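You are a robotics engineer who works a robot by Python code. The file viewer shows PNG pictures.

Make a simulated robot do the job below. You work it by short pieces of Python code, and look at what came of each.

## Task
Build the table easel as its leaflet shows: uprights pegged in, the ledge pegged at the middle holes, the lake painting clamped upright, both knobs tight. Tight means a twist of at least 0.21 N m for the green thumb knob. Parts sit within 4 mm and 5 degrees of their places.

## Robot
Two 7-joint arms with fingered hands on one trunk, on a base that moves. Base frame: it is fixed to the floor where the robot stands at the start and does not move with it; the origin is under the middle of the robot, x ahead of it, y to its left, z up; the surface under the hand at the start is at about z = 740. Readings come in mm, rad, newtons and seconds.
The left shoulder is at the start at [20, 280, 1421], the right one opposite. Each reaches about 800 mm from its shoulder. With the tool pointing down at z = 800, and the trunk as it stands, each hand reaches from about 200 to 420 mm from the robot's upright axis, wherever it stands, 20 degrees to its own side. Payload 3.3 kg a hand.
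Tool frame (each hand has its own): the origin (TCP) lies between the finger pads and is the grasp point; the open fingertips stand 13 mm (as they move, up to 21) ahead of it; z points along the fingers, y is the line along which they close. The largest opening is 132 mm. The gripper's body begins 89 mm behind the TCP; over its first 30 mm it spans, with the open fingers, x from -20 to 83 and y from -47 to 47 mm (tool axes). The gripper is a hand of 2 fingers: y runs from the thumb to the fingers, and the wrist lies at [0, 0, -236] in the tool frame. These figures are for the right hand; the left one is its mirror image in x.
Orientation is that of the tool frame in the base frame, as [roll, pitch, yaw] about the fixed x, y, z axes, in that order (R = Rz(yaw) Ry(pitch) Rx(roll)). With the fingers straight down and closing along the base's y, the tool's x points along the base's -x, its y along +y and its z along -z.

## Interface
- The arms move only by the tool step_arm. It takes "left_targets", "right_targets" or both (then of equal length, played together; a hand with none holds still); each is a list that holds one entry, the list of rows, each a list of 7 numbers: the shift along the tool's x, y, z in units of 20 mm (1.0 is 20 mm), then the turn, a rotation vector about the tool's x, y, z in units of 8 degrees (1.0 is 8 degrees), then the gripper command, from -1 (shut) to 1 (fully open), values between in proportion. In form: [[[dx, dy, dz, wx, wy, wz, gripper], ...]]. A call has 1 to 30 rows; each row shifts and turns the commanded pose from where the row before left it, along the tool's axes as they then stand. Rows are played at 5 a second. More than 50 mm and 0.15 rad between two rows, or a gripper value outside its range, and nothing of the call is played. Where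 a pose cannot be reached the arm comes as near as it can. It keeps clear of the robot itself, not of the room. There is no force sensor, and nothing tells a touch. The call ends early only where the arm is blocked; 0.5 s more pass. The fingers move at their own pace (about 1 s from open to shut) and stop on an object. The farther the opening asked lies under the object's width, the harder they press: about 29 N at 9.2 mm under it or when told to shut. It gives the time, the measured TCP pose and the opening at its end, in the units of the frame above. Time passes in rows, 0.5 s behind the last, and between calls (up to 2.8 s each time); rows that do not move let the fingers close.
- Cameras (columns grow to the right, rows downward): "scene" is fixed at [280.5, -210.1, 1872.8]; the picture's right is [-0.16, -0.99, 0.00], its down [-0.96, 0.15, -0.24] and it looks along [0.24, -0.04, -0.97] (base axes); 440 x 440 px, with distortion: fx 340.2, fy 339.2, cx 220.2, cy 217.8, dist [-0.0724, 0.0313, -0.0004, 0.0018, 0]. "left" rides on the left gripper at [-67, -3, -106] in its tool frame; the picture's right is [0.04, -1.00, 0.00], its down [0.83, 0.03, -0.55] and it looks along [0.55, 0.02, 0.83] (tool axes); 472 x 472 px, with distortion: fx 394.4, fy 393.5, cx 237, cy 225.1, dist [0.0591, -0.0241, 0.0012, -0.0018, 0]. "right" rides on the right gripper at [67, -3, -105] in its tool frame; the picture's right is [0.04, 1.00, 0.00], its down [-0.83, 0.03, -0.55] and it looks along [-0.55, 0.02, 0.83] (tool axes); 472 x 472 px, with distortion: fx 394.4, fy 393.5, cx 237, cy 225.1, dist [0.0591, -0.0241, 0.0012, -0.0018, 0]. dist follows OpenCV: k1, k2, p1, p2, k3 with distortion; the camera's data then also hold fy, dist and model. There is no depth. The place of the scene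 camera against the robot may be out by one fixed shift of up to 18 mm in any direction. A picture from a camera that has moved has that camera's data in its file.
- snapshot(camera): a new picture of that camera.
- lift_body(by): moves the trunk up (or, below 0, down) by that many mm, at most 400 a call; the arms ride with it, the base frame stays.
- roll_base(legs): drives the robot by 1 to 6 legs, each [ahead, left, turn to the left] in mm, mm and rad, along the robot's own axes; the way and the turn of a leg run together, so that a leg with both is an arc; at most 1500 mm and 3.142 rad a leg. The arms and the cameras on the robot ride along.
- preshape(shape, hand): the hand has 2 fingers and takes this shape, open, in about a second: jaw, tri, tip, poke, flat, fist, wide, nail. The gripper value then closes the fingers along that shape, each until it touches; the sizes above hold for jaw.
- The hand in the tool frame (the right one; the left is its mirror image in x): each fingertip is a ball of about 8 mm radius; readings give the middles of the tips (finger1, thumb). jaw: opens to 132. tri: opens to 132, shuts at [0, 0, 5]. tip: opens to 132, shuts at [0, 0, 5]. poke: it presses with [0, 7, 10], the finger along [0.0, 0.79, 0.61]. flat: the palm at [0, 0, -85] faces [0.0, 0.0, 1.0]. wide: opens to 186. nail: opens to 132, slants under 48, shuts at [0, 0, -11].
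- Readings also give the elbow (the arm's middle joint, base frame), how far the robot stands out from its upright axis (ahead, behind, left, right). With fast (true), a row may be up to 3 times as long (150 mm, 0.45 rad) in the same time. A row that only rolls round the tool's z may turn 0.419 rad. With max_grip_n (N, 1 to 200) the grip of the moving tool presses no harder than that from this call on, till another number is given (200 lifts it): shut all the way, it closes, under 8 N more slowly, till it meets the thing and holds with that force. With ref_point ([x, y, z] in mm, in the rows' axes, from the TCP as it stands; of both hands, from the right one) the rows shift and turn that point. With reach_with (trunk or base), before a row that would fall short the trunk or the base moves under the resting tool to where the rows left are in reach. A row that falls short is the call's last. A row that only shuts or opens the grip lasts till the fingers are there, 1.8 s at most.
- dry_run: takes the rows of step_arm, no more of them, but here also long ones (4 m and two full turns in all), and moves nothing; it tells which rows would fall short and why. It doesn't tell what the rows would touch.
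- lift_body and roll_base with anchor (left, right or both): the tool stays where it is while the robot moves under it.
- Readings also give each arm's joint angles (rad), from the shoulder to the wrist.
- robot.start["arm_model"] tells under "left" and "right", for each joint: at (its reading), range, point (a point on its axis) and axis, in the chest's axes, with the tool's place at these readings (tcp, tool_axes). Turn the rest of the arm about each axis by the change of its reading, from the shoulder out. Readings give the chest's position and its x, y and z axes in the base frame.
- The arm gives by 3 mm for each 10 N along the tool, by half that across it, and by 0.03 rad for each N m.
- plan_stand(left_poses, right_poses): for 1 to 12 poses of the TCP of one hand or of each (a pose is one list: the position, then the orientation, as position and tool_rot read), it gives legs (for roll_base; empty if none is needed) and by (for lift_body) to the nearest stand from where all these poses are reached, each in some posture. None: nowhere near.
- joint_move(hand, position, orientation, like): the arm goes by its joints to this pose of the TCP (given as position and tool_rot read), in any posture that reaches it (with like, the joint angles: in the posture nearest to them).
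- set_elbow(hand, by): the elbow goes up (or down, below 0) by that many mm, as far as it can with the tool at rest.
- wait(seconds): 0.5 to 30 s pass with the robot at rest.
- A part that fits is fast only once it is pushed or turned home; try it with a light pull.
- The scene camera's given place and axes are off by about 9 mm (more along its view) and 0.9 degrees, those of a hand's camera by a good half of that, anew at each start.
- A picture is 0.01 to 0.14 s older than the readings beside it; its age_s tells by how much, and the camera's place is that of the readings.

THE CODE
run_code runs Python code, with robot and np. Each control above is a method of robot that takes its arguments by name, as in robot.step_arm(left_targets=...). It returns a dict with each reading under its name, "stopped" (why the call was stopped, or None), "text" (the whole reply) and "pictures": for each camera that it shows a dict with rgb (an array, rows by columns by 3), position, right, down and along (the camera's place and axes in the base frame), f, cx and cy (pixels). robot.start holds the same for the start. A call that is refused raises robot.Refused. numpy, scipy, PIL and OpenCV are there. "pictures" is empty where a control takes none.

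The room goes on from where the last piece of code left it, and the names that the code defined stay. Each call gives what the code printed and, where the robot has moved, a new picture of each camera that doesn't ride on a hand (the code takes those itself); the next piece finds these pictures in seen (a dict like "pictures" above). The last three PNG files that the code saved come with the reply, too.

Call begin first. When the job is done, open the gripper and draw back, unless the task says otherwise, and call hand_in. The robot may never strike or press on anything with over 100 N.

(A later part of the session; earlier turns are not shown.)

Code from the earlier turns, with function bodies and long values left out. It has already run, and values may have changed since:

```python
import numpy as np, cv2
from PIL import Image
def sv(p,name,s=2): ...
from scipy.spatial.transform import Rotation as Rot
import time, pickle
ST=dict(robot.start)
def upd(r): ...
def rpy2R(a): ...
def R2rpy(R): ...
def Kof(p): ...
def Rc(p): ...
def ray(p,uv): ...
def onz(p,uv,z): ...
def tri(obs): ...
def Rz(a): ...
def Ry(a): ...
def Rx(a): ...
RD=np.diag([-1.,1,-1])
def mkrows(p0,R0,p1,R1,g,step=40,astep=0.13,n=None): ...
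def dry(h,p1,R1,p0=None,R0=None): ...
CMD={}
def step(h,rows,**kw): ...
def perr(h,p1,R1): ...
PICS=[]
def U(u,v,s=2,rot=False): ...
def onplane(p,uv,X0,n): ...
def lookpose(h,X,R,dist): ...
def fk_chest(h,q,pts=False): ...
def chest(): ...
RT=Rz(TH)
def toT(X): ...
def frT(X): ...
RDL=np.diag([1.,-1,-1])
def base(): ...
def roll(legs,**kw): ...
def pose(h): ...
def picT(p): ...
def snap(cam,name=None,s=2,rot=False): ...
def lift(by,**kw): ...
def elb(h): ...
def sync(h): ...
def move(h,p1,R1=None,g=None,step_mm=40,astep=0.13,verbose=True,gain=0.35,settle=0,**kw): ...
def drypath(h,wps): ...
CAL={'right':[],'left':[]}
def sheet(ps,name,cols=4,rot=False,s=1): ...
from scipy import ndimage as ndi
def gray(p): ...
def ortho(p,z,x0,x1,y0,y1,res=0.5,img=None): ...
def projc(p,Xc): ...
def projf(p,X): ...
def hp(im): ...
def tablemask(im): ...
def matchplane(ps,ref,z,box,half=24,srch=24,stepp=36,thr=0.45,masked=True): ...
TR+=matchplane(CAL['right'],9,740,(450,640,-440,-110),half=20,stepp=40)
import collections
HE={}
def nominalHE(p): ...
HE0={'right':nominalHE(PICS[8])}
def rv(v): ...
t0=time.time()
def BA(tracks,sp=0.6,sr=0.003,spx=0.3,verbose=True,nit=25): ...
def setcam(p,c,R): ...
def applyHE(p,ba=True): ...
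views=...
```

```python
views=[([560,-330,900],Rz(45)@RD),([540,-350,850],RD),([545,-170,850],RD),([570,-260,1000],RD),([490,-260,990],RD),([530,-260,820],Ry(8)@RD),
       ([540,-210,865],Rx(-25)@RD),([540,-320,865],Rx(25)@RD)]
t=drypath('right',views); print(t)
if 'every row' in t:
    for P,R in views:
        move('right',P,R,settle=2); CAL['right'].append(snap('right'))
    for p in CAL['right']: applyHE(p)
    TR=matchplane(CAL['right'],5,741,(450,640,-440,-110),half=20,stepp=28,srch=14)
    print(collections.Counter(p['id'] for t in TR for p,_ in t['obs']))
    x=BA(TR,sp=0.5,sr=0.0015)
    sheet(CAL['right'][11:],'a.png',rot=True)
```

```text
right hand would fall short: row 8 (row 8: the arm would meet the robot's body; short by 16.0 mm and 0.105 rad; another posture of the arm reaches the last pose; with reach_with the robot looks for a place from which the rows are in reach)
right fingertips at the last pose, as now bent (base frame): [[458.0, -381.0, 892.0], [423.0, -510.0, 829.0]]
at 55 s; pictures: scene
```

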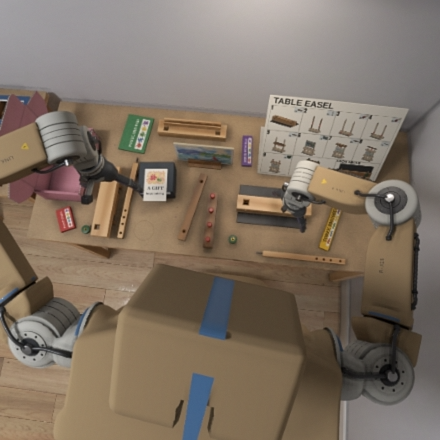

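```python
views=[([560,-330,900],Rz(45)@RD),([560,-310,865],Rx(25)@RD),([540,-350,850],RD),([545,-170,850],RD),([570,-260,1000],RD),([490,-260,990],RD),([530,-260,820],Ry(8)@RD),
       ([540,-210,865],Rx(-20)@RD)]
t=drypath('right',views); print(t)
if 'every row' in t:
    for P,R in views:
        move('right',P,R,settle=2); CAL['right'].append(snap('right'))
    for p in CAL['right']: applyHE(p)
    TR=matchplane(CAL['right'],5,741,(450,640,-440,-110),half=20,stepp=28,srch=14)
    print(collections.Counter(p['id'] for t in TR for p,_ in t['obs']))
    x=BA(TR,sp=0.5,sr=0.0015)
    sheet(CAL['right'][11:],'a.png',rot=True)
```

```text
every row is in reach
right fingertips at the last pose, as now bent (base frame): [[486.0, -276.0, 835.0], [450.0, -410.0, 886.0]]
right at [ 559.66 -331.54  898.5 ] err [0.34 1.54 1.5 ] [-0.11 -0.1   0.09] gap 131.8 elb [ 509. -515. 1273.] t 58.4
pic 19 right [ 514.02 -379.59 1003.5 ]
right at [ 560.59 -310.4   864.6 ] err [-0.59  0.4   0.4 ] [-0.07  0.23  0.02] gap 131.8 elb [ 445. -591. 1219.] t 60.8
pic 20 right [ 492.49 -358.8   957.9 ]
right at [ 539.85 -348.97  850.2 ] err [ 0.15 -1.03 -0.2 ] [ 0.15 -0.06  0.25] gap 131.9 elb [ 491. -530. 1228.] t 62.1
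pic 21 right [ 472.8  -353.55  954.3 ]
right at [ 543.52 -169.07  848.6 ] err [ 1.48 -0.93  1.4 ] [ 0.15 -0.11  0.13] gap 131.9 elb [ 522. -361. 1221.] t 64.6
pic 22 right [ 477.59 -172.42  955.  ]
right at [ 570.66 -261.61 1002.9 ] err [-0.66  1.61 -2.9 ] [ 0.03  0.   -0.27] gap 131.9 elb [ 521. -450. 1367.] t 66.2
pic 23 right [ 503.33 -263.98 1106.9 ]
right at [ 489.76 -262.71  991.3 ] err [ 0.24  2.71 -1.3 ] [-0.03  0.17 -0.27] gap 131.9 elb [ 517. -449. 1366.] t 67.3
pic 24 right [ 423.17 -264.37 1096.6 ]
right at [ 528.69 -257.39  819.7 ] err [ 1.31 -2.61  0.3 ] [-0.09 -0.02  0.14] gap 131.9 elb [ 529. -421. 1235.] t 69.0
pic 25 right [ 478.27 -259.54  934.4 ]
time: 70.1
left_position: [620.3, 28.0, 1059.6]
left_tool_rot: [3.139, 0.003, -0.265]
left_finger_gap: 132.1
left_shape: jaw
left_fingertips: [[-0.5, 74.4, 5.2], [-0.2, -74.5, 4.8]]
left_joint angles: [2.023, 0.738, -1.885, 1.927, -1.45, 0.302, 1.15]
left_elbow: [532.5, 213.5, 1382.9]
right_position: [466.9, -341.6, 860.5]
right_tool_rot: [-2.824, -0.016, 2.881]
right_finger_gap: 131.9
right_shape: jaw
right_fingertips: [[0.5, 74.1, 4.7], [-0.1, -73.3, 5.1]]
right_joint angles: [1.517, -0.29, -2.143, 1.339, -1.333, 0.098, 1.632]
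right_elbow: [419.7, -409.3, 1255.0]
right hand out of reach, approached as far as the arm can: row 3 (row 3: the arm would meet the robot's body; short by 5.0 mm and 0.035 rad)
right joints allow a turn about the tool's z of: [1.396, -0.175]
trunk travel left (down, up): [-574.0, 187.0]
robot x, y, heading: [187.3, -165.1, -0.261]
stands out: [417.0, 299.0, 527.0, 343.0]
chest position: [190.9, -165.4, 1287.4]
chest axes: [[0.9656, -0.2598, -0.0116], [0.2598, 0.9657, -0.0018], [0.0117, -0.0013, 0.9999]]
right at [ 538.67 -211.    860.5 ] err [1.33 1.   4.5 ] [-1.8  -0.91  0.15] gap 131.9 elb [ 510. -289. 1255.] t 70.1
pic 26 right [ 473.31 -182.45  961.9 ]
Counter({13: 64, 24: 64, 17: 63, 8: 62, 18: 62, 15: 61, 16: 61, 11: 60, 26: 58, 10: 57, 12: 57, 14: 56, 19: 56, 25: 55, 9: 54, 20: 47, 22: 34, 23: 33, 21: 33})
it 8 median px 0.04757651426197296 outl 0.0 table z 740.3898104134831 0.5413155040161258
right [-5.03  4.31 -3.76 -0.37 -7.03 -5.35] sd [0.35 0.33 0.73 0.65 0.64 2.07]
[[ 8.   -0.24 -0.75 -0.11 -0.48 -0.44 -0.87  0.05]
 [ 9.   -0.12 -0.6  -0.79  0.15  0.27 -0.91  0.04]
 [10.   -0.2   0.33  0.52  0.86 -0.14  0.34  0.05]
 [11.    0.57  0.53 -0.38  1.55 -0.47 -1.15  0.05]
 [12.   -0.1  -0.56 -0.09 -0.06  0.35  1.35  0.06]
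 [13.    0.15 -0.89  0.38 -0.92  0.15  1.48  0.05]
 [14.   -0.31  0.45  0.87 -0.09  0.18  1.35  0.06]
 [15.   -0.16  0.11  0.19  0.23 -0.47 -1.07  0.04]
 [16.   -0.44  0.07  0.03  0.34  0.64  0.25  0.03]
 [17.    0.06 -0.28 -0.47  0.2   0.1  -0.56  0.04]
 [18.   -0.11  0.13 -0.81 -0.95 -0.51 -0.97  0.03]
 [19.    0.53  0.64 -0.01  0.06 -0.73 -0.57  0.05]
 [20.   -0.66 -0.   -0.35  0.04  0.5   0.12  0.04]
 [21.    0.18 -0.32 -0.55 -0.42  0.07 -0.41  0.04]
 [22.    0.38 -0.62  0.3  -0.59 -0.18 -1.25  0.05]
 [23.    0.02  0.54  0.13  1.34 -0.08  0.58  0.05]
 [24.    0.63  0.95  0.59  1.46 -1.67  0.55  0.05]
 [25.   -0.25  0.5   0.63  0.51  0.21  1.48  0.05]
 [26.    0.05 -0.23 -0.07 -1.04 -0.16  1.13  0.06]]
at 70 s; pictures: scene, a.png
```

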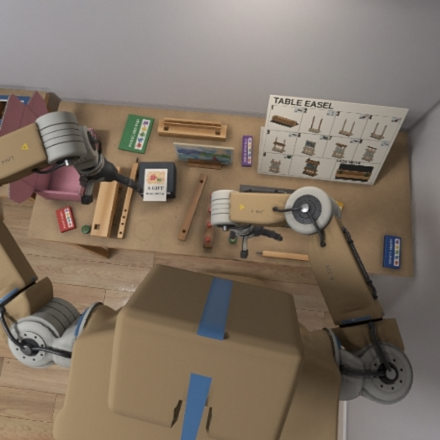

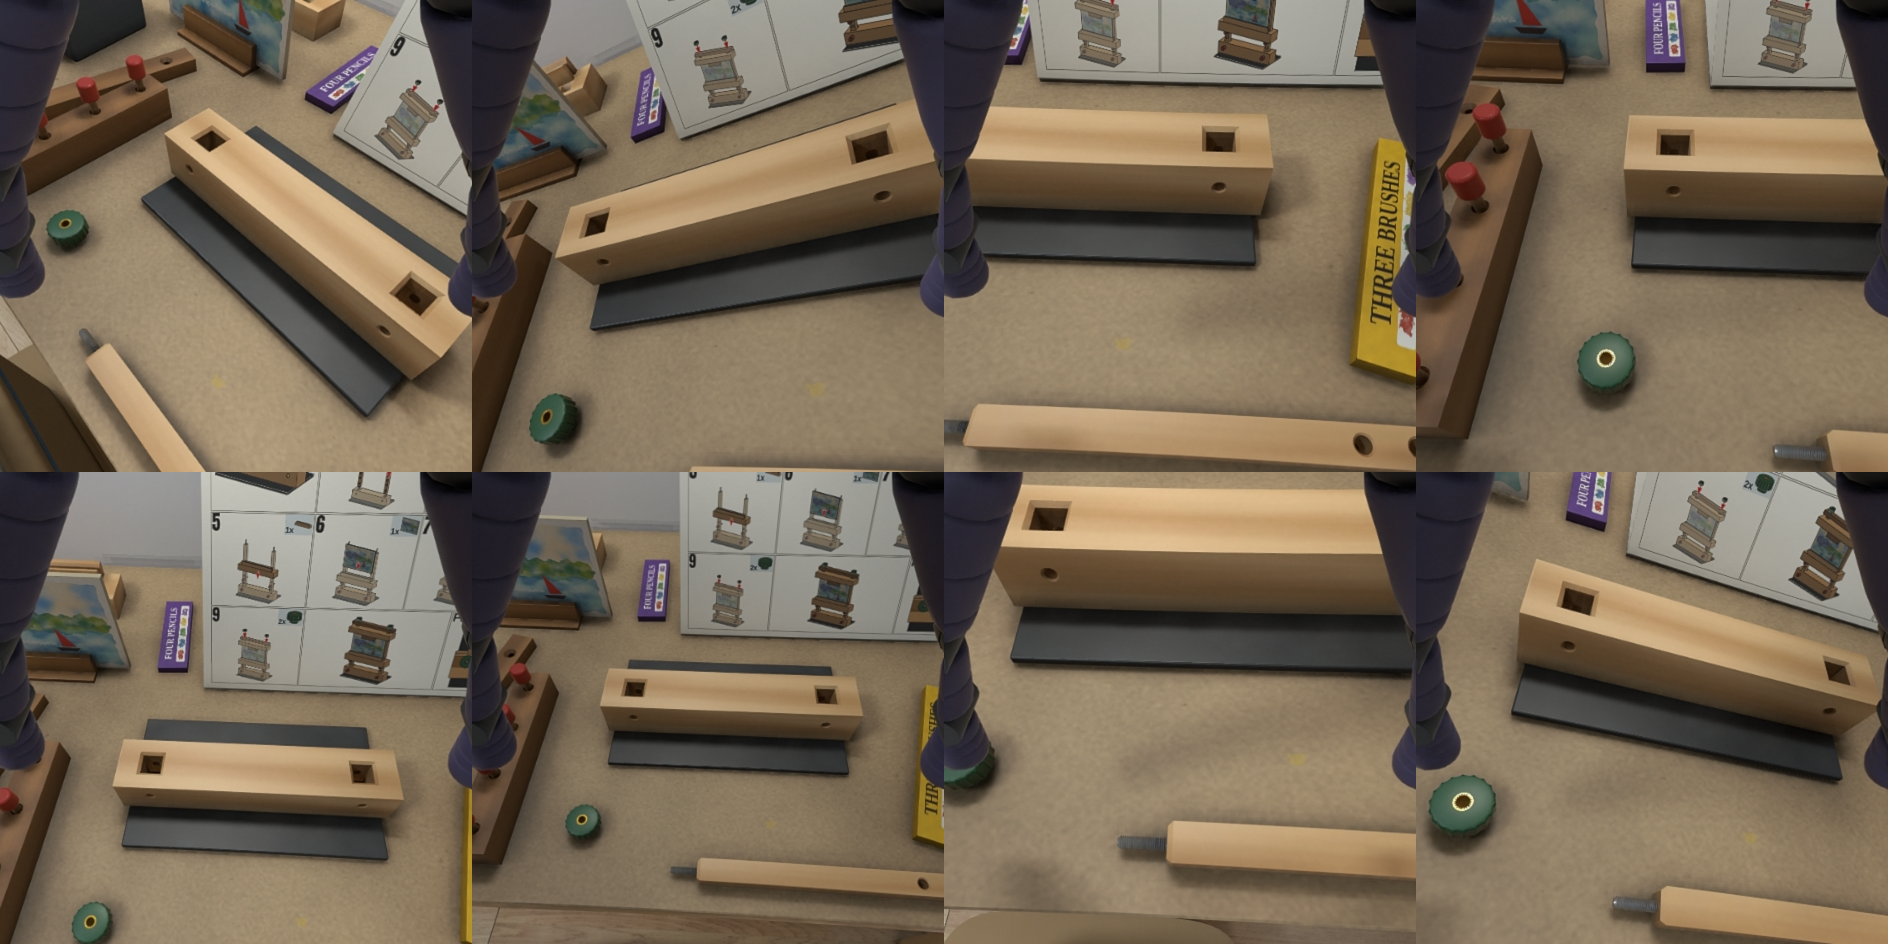

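```python
for p in PICS: applyHE(p)
def snap(cam,name=None,s=2,rot=False,quiet=False):
    r=robot.snapshot(camera=cam); upd(r); p=picT(r['pictures'][cam]); p['cam']=cam
    if cam!='scene':
        p['tcp']=pose(cam); p['gap']=ST[cam+'_finger_gap']; p['cmd']=CMD[cam]; p['tips']=ST[cam+'_fingertips']
        if cam not in HE0: HE0[cam]=nominalHE(p)
        applyHE(p)
    PICS.append(p); p['id']=len(PICS)-1
    if name:
        im=Image.fromarray(p['rgb'][::-1,::-1] if rot else p['rgb']); im.resize((im.width*s,im.height*s),Image.LANCZOS).save(name)
    if not quiet: print('pic',p['id'],cam,p['position'])
    return p
# sheet coords -> picture coords
def SU(u,v,rot=False): 
    u%=472;v%=472
    return (471-u,471-v) if rot else (u,v)
P=PICS
def T3(*obs):
    X,e=tri([(P[i],uv) for i,uv in obs]); print(X,e); return X
print('top front left'); T3((22,SU(1624,168,1)),(23,SU(114,786,1)),(19,SU(165,131,1)),(26,SU(1520,610,1)))
print('top back left'); T3((22,SU(1629,115,1)),(23,SU(124,739,1)),(19,SU(209,109,1)),(26,SU(1535,560,1)))
print('top front right'); T3((21,SU(1273,168,1)),(23,SU(403,799,1)),(24,SU(862,714,1)))
print('top back right'); T3((21,SU(1267,114,1)),(23,SU(394,750,1)),(24,SU(855,678,1)))
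print('hole L'); T3((22,SU(1673,190,1)),(25,SU(1050,573,1)),(19,SU(189,168,1)),(26,SU(1568,645,1)),(20,SU(603,262,1)))
print('hole R'); T3((21,SU(1218,187,1)),(20,SU(882,196,1)),(19,SU(385,330,1)),(26,SU(1829,711,1)))
print('sock L'); T3((22,SU(1675,142,1)),(25,SU(1048,516,1)),(19,SU(211,139,1)),(26,SU(1577,599,1)),(20,SU(597,223,1)))
print('sock R'); T3((21,SU(1219,139,1)),(20,SU(870,147,1)),(19,SU(414,294,1)),(26,SU(1837,670,1)))
print('plate FL'); T3((22,SU(1632,265,1)),(23,SU(123,845,1)),(19,SU(142,199,1)),(20,SU(591,326,1)))
print('plate BL'); T3((23,SU(147,720,1)),(19,SU(251,127,1)))
print('knob'); T3((22,SU(1606,358,1)),(23,SU(90,921,1)),(19,SU(65,224,1)),(20,SU(546,417,1)),(26,SU(1463,802,1)))
```

```text
top front left
[ 647.09 -148.02  793.34] [0.69, 1.41, 1.3, 0.51]
top back left
[ 695.46 -146.9   790.94] [0.71, 0.26, 0.36, 0.5]
top front right
[ 648.43 -398.03  791.54] [0.46, 0.47, 0.9]
top back right
[ 694.27 -398.13  792.86] [0.5, 0.7, 1.15]
hole L
[ 646.92 -177.21  775.08] [0.14, 0.48, 0.2, 0.26, 0.49]
hole R
[ 647.36 -367.9   774.77] [0.5, 0.19, 0.73, 0.42]
sock L
[ 672.15 -176.93  790.46] [0.51, 0.28, 0.26, 0.39, 0.7]
sock R
[ 671.03 -366.87  791.46] [0.56, 1.2, 0.36, 0.96]
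plate FL
[ 609.74 -153.59  746.17] [0.75, 0.6, 0.4, 1.39]
plate BL
[ 744.09 -152.04  748.53] [1.38, 1.38]
knob
[ 545.56 -144.54  758.36] [0.09, 0.41, 0.35, 0.34, 0.15]
at 70 s; pictures: none, as the robot has not moved
```

```python
def seg(a,b,n=None,m=0.1,vis=None):
    a=np.array(a,float);b=np.array(b,float)
    if n is None: n=8
    t=np.linspace(m,1-m,n)[:,None]; d=(b-a)/np.linalg.norm(b-a)
    return (a+(b-a)*t, np.tile(d,(n,1)), vis)
def circ(c,nrm,r,n=16,vis=None,a0=0,a1=2*np.pi):
    nrm=np.array(nrm,float);nrm/=np.linalg.norm(nrm); u=np.cross(nrm,[0.13,0.31,0.94] if abs(nrm[2])<0.9 else [0,1,0]);u/=np.linalg.norm(u);v=np.cross(nrm,u)
    a=np.linspace(a0,a1,n,endpoint=False)[:,None]
    return (np.array(c)+r*(np.cos(a)*u+np.sin(a)*v), -np.sin(a)*u+np.cos(a)*v, vis)
def fingermask(p):
    if 'fm' not in p:
        f=cv2.GaussianBlur(p['rgb'].astype(np.float32),(0,0),1)+1
        m=(f[...,2]>f[...,1]*1.12)&(f[...,0]<120)&(f[...,2]>f[...,0]*1.02)
        p['fm']=ndi.binary_dilation(ndi.binary_opening(m,iterations=2),iterations=5)
    return p['fm']
def fimg(p):
    if 'fi' not in p: p['fi']=p['rgb'].astype(np.float32)
    return p['fi']
def findedges(p,X,D,w,minstr=3.0):
    uv=projf(p,X); t=projf(p,X+0.2*D)-uv; t/=np.linalg.norm(t,axis=1,keepdims=True)+1e-9; nr=np.c_[-t[:,1],t[:,0]]
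    s=np.arange(-w-1,w+1.01,0.25); prof=0
    for o in(-1.0,0,1.0):
        Q=(uv+o*t)[:,None,:]+s[None,:,None]*nr[:,None,:]
        prof=prof+np.stack([ndi.map_coordinates(fimg(p)[...,c],[Q[...,1],Q[...,0]],order=1,mode='nearest') for c in range(3)],-1)/3
    g=np.linalg.norm(ndi.gaussian_filter1d(prof,2.4,axis=1,order=1),axis=2)*4/1.73
    loc=np.zeros_like(g,bool); loc[:,1:-1]=(g[:,1:-1]>=g[:,:-2])&(g[:,1:-1]>g[:,2:]); loc[:,np.abs(s)>w]=False
    sc=g*loc*np.exp(-0.5*(s/(0.9*w))**2); k=sc.argmax(1); i=np.arange(len(k)); k=np.clip(k,1,len(s)-2)
    a,b,c=g[i,k-1],g[i,k],g[i,k+1]; off=s[k]+0.25*0.5*(a-c)/np.minimum(a-2*b+c,-1e-6)
    ok=(sc[i,k]>0)&(b>minstr)&(uv.min(1)>3)&(uv.max(1)<p['rgb'].shape[0]-4)&(((X-p['position'])@Rc(p))[:,2]>10)
    ui=np.clip(uv.round().astype(int),0,p['rgb'].shape[0]-1); ok&=~fingermask(p)[ui[:,1],ui[:,0]]
    return uv+off[:,None]*nr,nr,ok,b
def flat(els,p):
    X=np.vstack([e[0] for e in els]);D=np.vstack([e[1] for e in els]);V=[]
    for e in els:
        if e[2] is None: V.append(np.ones(len(e[0]),bool))
        else:
            d=p['position']-e[0]; d/=np.linalg.norm(d,axis=1,keepdims=True); V.append((d@np.atleast_2d(np.array(e[2],float)).T).max(1)>0.15)
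    return X,D,np.concatenate(V)
def efit(model,x0,ps,prior=None,ws=(4,3,2,1.5),minstr=3.0,verbose=True,names=None):
    x0=np.array(x0,float); x=x0.copy(); prior=np.full(len(x),20.) if prior is None else np.array(prior,float)
    for w in ws:
        data=[]
        for p in ps:
            X,D,V=flat(model(x,p),p); q,nr,ok,b=findedges(p,X,D,w,minstr); data.append((p,q,nr,ok&V))
        def f(x):
            return np.concatenate([((projf(p,np.vstack([e[0] for e in model(x,p)]))-q)*nr).sum(1)[ok] for p,q,nr,ok in data])
        for it in range(4):
            r=f(x); W=1/np.sqrt(1+(r/(0.3*w))**2)/0.4
            J=np.array([(f(x+1e-3*np.eye(len(x))[j])-r)/1e-3 for j in range(len(x))]).T
            A=(J*W[:,None]).T@(J*W[:,None])+np.diag(1/prior**2)
            x=x-np.linalg.solve(A,(J*W[:,None]).T@(r*W)+(x-x0)/prior**2)
    r=f(x); sd=np.sqrt(np.diag(np.linalg.inv(A)))
    if verbose: print('fit n',len(r),'med px %.2f'%np.median(np.abs(r)),'\n x',x,'\n sd',sd)
    return x
def draw(model,x,ps,name,s=3,crop=None,rot=False,cols=2,size=None,extra=None):
    ims=[]
    for p in ps:
        X,D,V=flat(model(x,p),p); uv=projf(p,X[V]); n=p['rgb'].shape[0]
        im=cv2.resize(p['rgb'],None,fx=s,fy=s,interpolation=cv2.INTER_CUBIC)
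        for u in uv:
            if -5<u.min() and u.max()<n+5: cv2.circle(im,(int((u[0]+.5)*s*16-8),int((u[1]+.5)*s*16-8)),20,(0,255,255),-1,cv2.LINE_AA,4)
        if crop is not None:
            c=projf(p,crop)[0] if len(crop)==3 else np.array(crop); hw=size//2; c=np.clip(c,hw,n-hw).astype(int); im=im[(c[1]-hw)*s:(c[1]+hw)*s,(c[0]-hw)*s:(c[0]+hw)*s]
        ims.append(im[::-1,::-1] if rot else im)
    while len(ims)%cols: ims.append(np.zeros_like(ims[0]))
    Image.fromarray(np.vstack([np.hstack(ims[i:i+cols]) for i in range(0,len(ims),cols)])).save(name)
def xf(els,R,t): return [(e[0]@R.T+t,e[1]@R.T,None if e[2] is None else np.atleast_2d(e[2])@R.T) for e in els]
def rect(cx,cy,z,hx,hy,nx=6,ny=6,vis=None,m=0.12):
    return [seg([cx-hx,cy-hy,z],[cx-hx,cy+hy,z],ny,m,vis),seg([cx+hx,cy-hy,z],[cx+hx,cy+hy,z],ny,m,vis),seg([cx-hx,cy-hy,z],[cx+hx,cy-hy,z],nx,m,vis),seg([cx-hx,cy+hy,z],[cx+hx,cy+hy,z],nx,m,vis)]
def m_base(x,p):
    cx,cy,yaw,zt,hw,hl,so,si,ch,d,hz,hr=x
    E=rect(0,0,zt,hw,hl,6,20,m=0.05)
    for s in(-1,1):
        E+=rect(0,s*d,zt,so,so,5,5)
        E+=[circ([-hw,s*d,hz],[1,0,0],hr,12,vis=[-1,0,0])]
    return xf(E,Rz(yaw),np.array([cx,cy,0]))
ps=[P[i] for i in (8,9,10,11,12,13,14,16,17,19,20,21,22,25,26)]
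xb=efit(m_base,[671.3,-272.5,-0.1,792,24,125,11.5,9.5,2,95,775,4.5],ps)
draw(m_base,xb,[P[22],P[16],P[13],P[19]],'a.png',s=2,rot=True)
```

```text
fit n 1324 med px 0.13 
 x [ 670.93 -272.43    0.14  792.57   24.14  125.47   11.64    9.5     2.     95.29  775.79    3.79] 
 sd [ 0.02  0.01  0.01  0.02  0.01  0.04  0.01 20.   20.    0.02  0.04  0.02]
at 70 s; pictures: a.png
```

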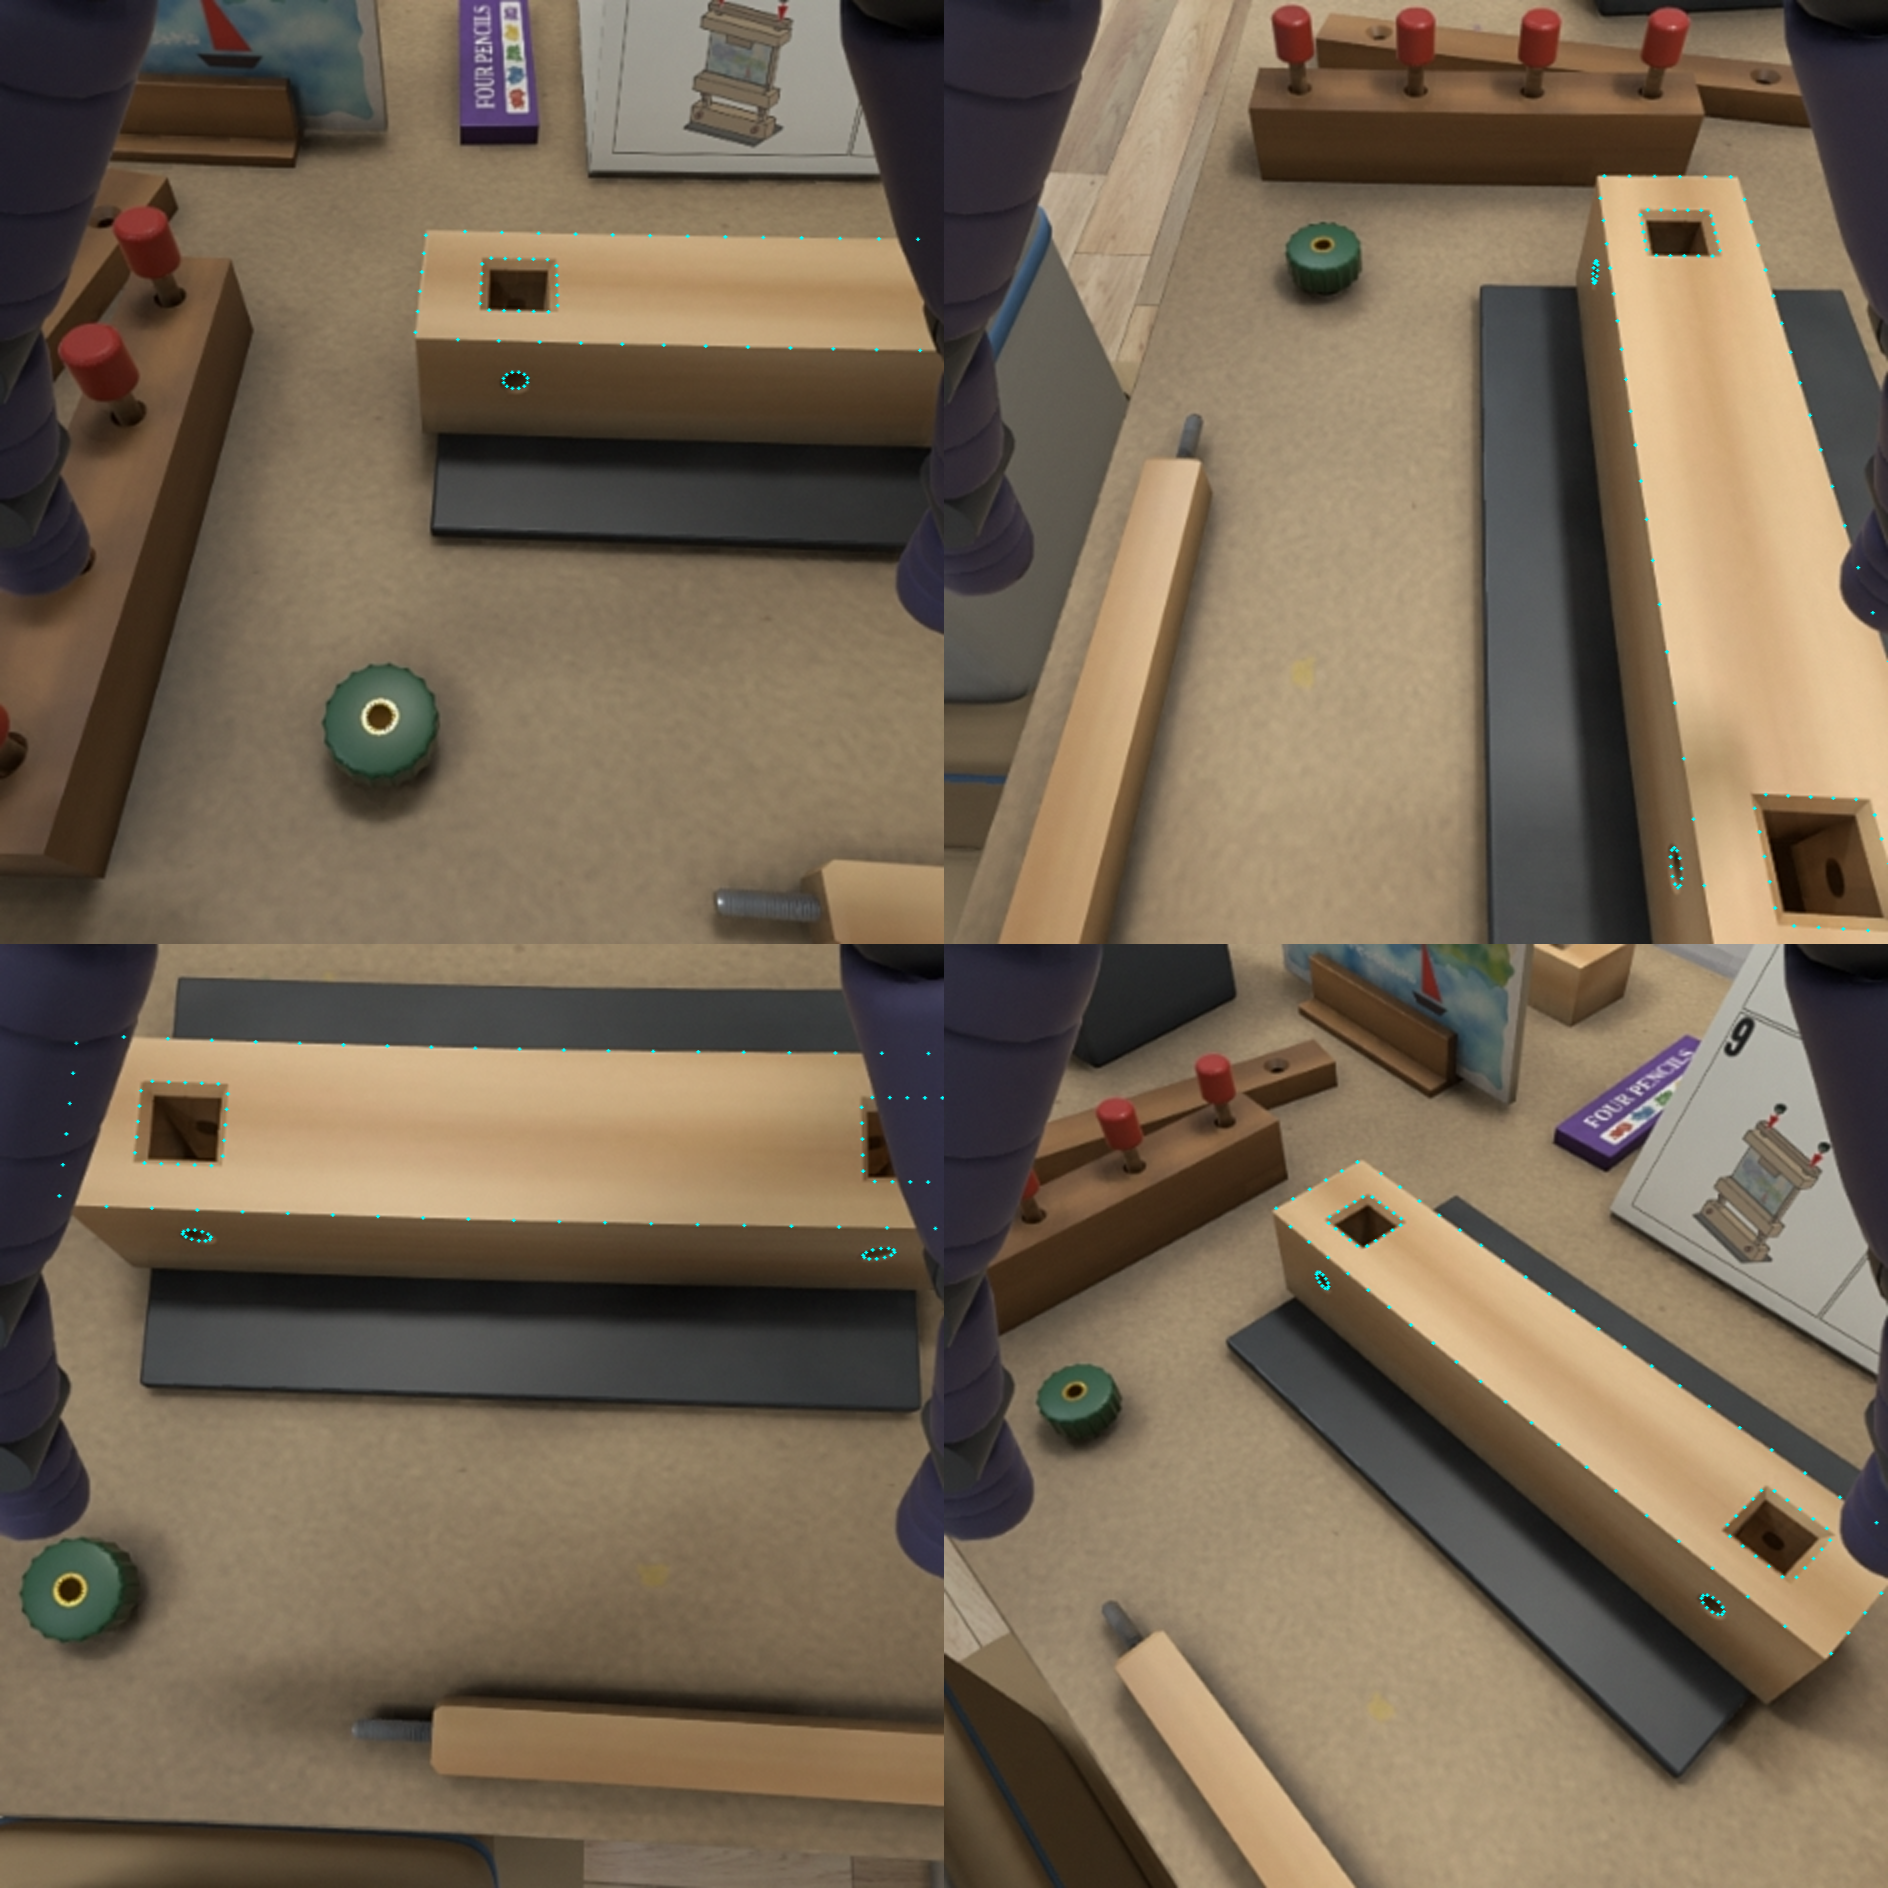

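```python
move('right',[560,-400,930],RD,gain=0.2)
sync('left')
C=np.array([565,130,740.])
views=[([560,130,980],RDL)]
for yaw,tilt,d in [(0,0,260),(40,0,260),(75,5,260),(40,22,250),(0,22,250),(-45,20,250),(-45,-12,300),(-90,0,260),(-90,20,250),(-125,5,260)]:
    R=Rz(yaw)@Ry(tilt)@RDL; Pp=lookpose('left',C,R,d); views.append((Pp,R)); print(yaw,tilt,Pp,'wrist',Pp-236*R[:,2])
views+=[([560,180,900],Rz(-45)@RDL),([560,190,865],Rx(-22)@RDL),([540,220,850],RDL),([545,50,855],RDL),([500,130,990],RDL),([520,130,820],Ry(8)@RDL)]
print(drypath('left',views))
```

```text
right at [ 559.78 -402.87  929.6 ] err [0.22 2.87 0.4 ] [ 0.26  0.17 -0.33] gap 131.9 elb [ 478. -564. 1331.] t 72.4
0 0 [488.41 132.22 850.69] wrist [ 488.41  132.22 1086.69]
40 0 [504.9   82.47 850.69] wrist [ 504.9    82.47 1086.69]
75 5 [545.6   66.19 856.94] wrist [ 550.93   86.06 1092.05]
40 22 [542.6  113.84 861.53] wrist [ 610.32  170.67 1080.34]
0 22 [537.45 132.02 861.53] wrist [ 625.86  132.02 1080.34]
-45 20 [543.96 153.9  860.49] wrist [ 601.04   96.82 1082.26]
-45 -12 [477.71 221.57 860.36] wrist [ 443.02  256.26 1091.21]
-90 0 [567.22 206.59 850.69] wrist [ 567.22  206.59 1086.69]
-90 20 [567.02 161.77 860.49] wrist [ 567.02   81.06 1082.26]
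-125 5 [605.05 183.32 856.94] wrist [ 593.25  166.47 1092.05]
every row is in reach
left fingertips at the last pose, as now bent (base frame): [[518.0, -79.0, 815.0], [556.0, 65.0, 815.0]]
at 72 s; pictures: scene
```

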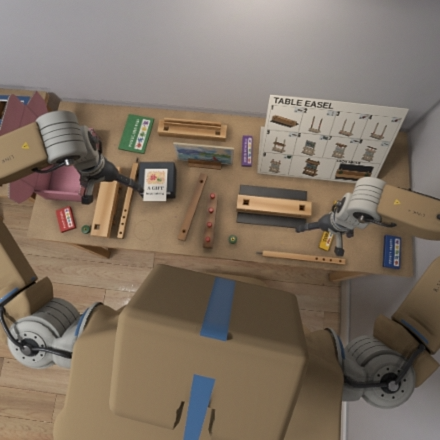

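```python
for Pp,R in views[:2]:
    move('left',Pp,R,settle=2,gain=0.2); CAL['left'].append(snap('left'))
sheet(CAL['left'],'a.png',cols=2,rot=True,s=2)
```

```text
left at [559.61 130.17 980.7 ] err [ 0.39 -0.17 -0.7 ] [ 0.21  0.23 -0.02] gap 132.1 elb [ 492.  311. 1357.] t 74.4
pic 27 left [ 494.13  133.35 1085.4 ]
left at [490.47 133.1  850.2 ] err [-2.06 -0.88  0.49] [ 0.03 -0.06  0.04] gap 132.1 elb [ 499.  306. 1263.] t 75.6
pic 28 left [424.66 135.57 955.8 ]
at 76 s; pictures: scene, a.png
```

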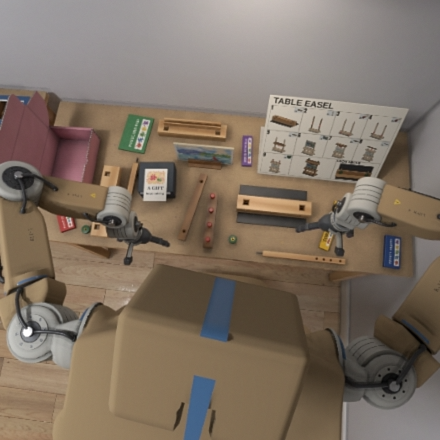

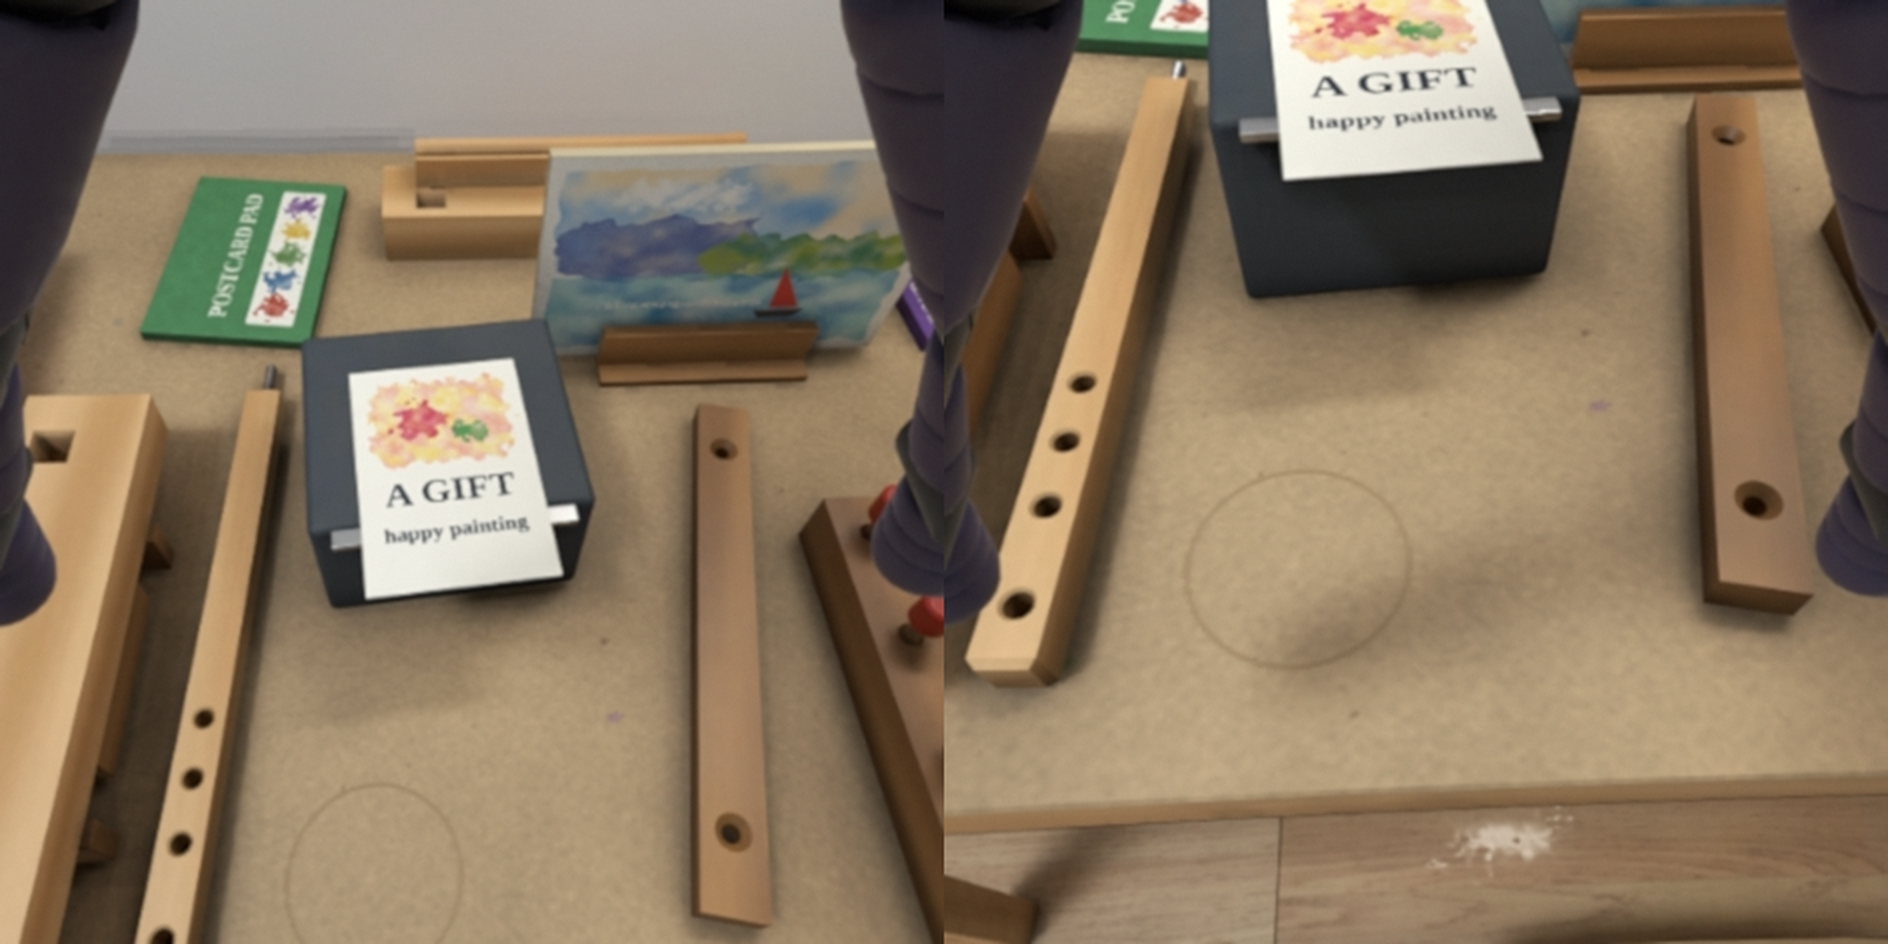

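```python
def SU2(u,v,rot=True,s=2): return U(u%(472*s),v%(472*s),s,rot)
card=T3((27,SU2(366,598)),(28,SU2(1283,180))); T3((27,SU2(563,574)),(28,SU2(1541,160)))
if card[2]<825:
    for Pp,R in views[2:]:
        move('left',Pp,R,settle=2,gain=0.2); CAL['left'].append(snap('left',quiet=True))
    sheet(CAL['left'][2:],'a.png',cols=4,rot=True)
```

```text
[629.02 164.86 813.74] [0.73, 0.73]
[637.02  88.76 812.5 ] [0.77, 0.77]
left at [505.26  82.61 850.4 ] err [-0.36 -0.14  0.29] [-0.    0.15 -0.24] gap 132.1 elb [ 516.  260. 1245.] t 77.3
left at [547.22  66.7  856.5 ] err [-1.61 -0.5   0.44] [-0.01 -0.21  0.23] gap 132.1 elb [ 512.  271. 1242.] t 78.8
left at [544.88 113.14 862.  ] err [-2.28  0.7  -0.47] [ 0.31  0.18 -0.21] gap 132.1 elb [ 495.  306. 1256.] t 80.7
left at [538.65 132.39 860.4 ] err [-1.2  -0.37  1.13] [-0.03 -0.12  0.34] gap 132.1 elb [ 526.  245. 1269.] t 82.3
left at [543.78 153.29 860.6 ] err [ 0.18  0.6  -0.11] [ 0.02 -0.1   0.16] gap 132.1 elb [ 534.  216. 1277.] t 84.3
left at [478.67 221.63 859.7 ] err [-0.96 -0.06  0.66] [ 0.2  -0.24  0.08] gap 132.1 elb [ 367.  431. 1261.] t 86.5
left at [566.6  204.73 851.5 ] err [ 0.62  1.86 -0.81] [ 0.29  0.09 -0.24] gap 132.1 elb [ 475.  348. 1271.] t 88.4
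left at [566.38 161.33 860.  ] err [0.64 0.44 0.49] [-0.23 -0.02 -0.07] gap 132.1 elb [ 530.  219. 1264.] t 89.7
left at [605.89 183.25 857.1 ] err [-0.84  0.07 -0.16] [-0.03  0.13 -0.05] gap 132.1 elb [ 503.  304. 1278.] t 91.7
left at [560.26 180.19 899.1 ] err [-0.26 -0.19  0.9 ] [ 0.06 -0.06 -0.27] gap 132.1 elb [ 474.  349. 1278.] t 94.3
left at [559.93 190.45 866.4 ] err [ 0.07 -0.45 -1.4 ] [ 0.09  0.   -0.07] gap 132.1 elb [ 406.  407. 1242.] t 96.2
left at [540.81 220.15 849.5 ] err [-0.81 -0.15  0.5 ] [0.26 0.17 0.33] gap 132.1 elb [ 444.  374. 1245.] t 97.3
left at [547.37  49.67 853.8 ] err [-2.37  0.33  1.2 ] [-0.26 -0.06  0.21] gap 132.1 elb [ 518.  236. 1226.] t 99.6
left at [498.44 131.9  988.3 ] err [ 1.56 -1.9   1.7 ] [-0.26 -0.06  0.21] gap 132.1 elb [ 481.  318. 1361.] t 101.6
left at [521.48 128.89 819.6 ] err [-1.48  1.11  0.4 ] [-0.15 -0.14 -0.05] gap 132.1 elb [ 506.  279. 1246.] t 103.2
at 103 s; pictures: scene, a.png
```

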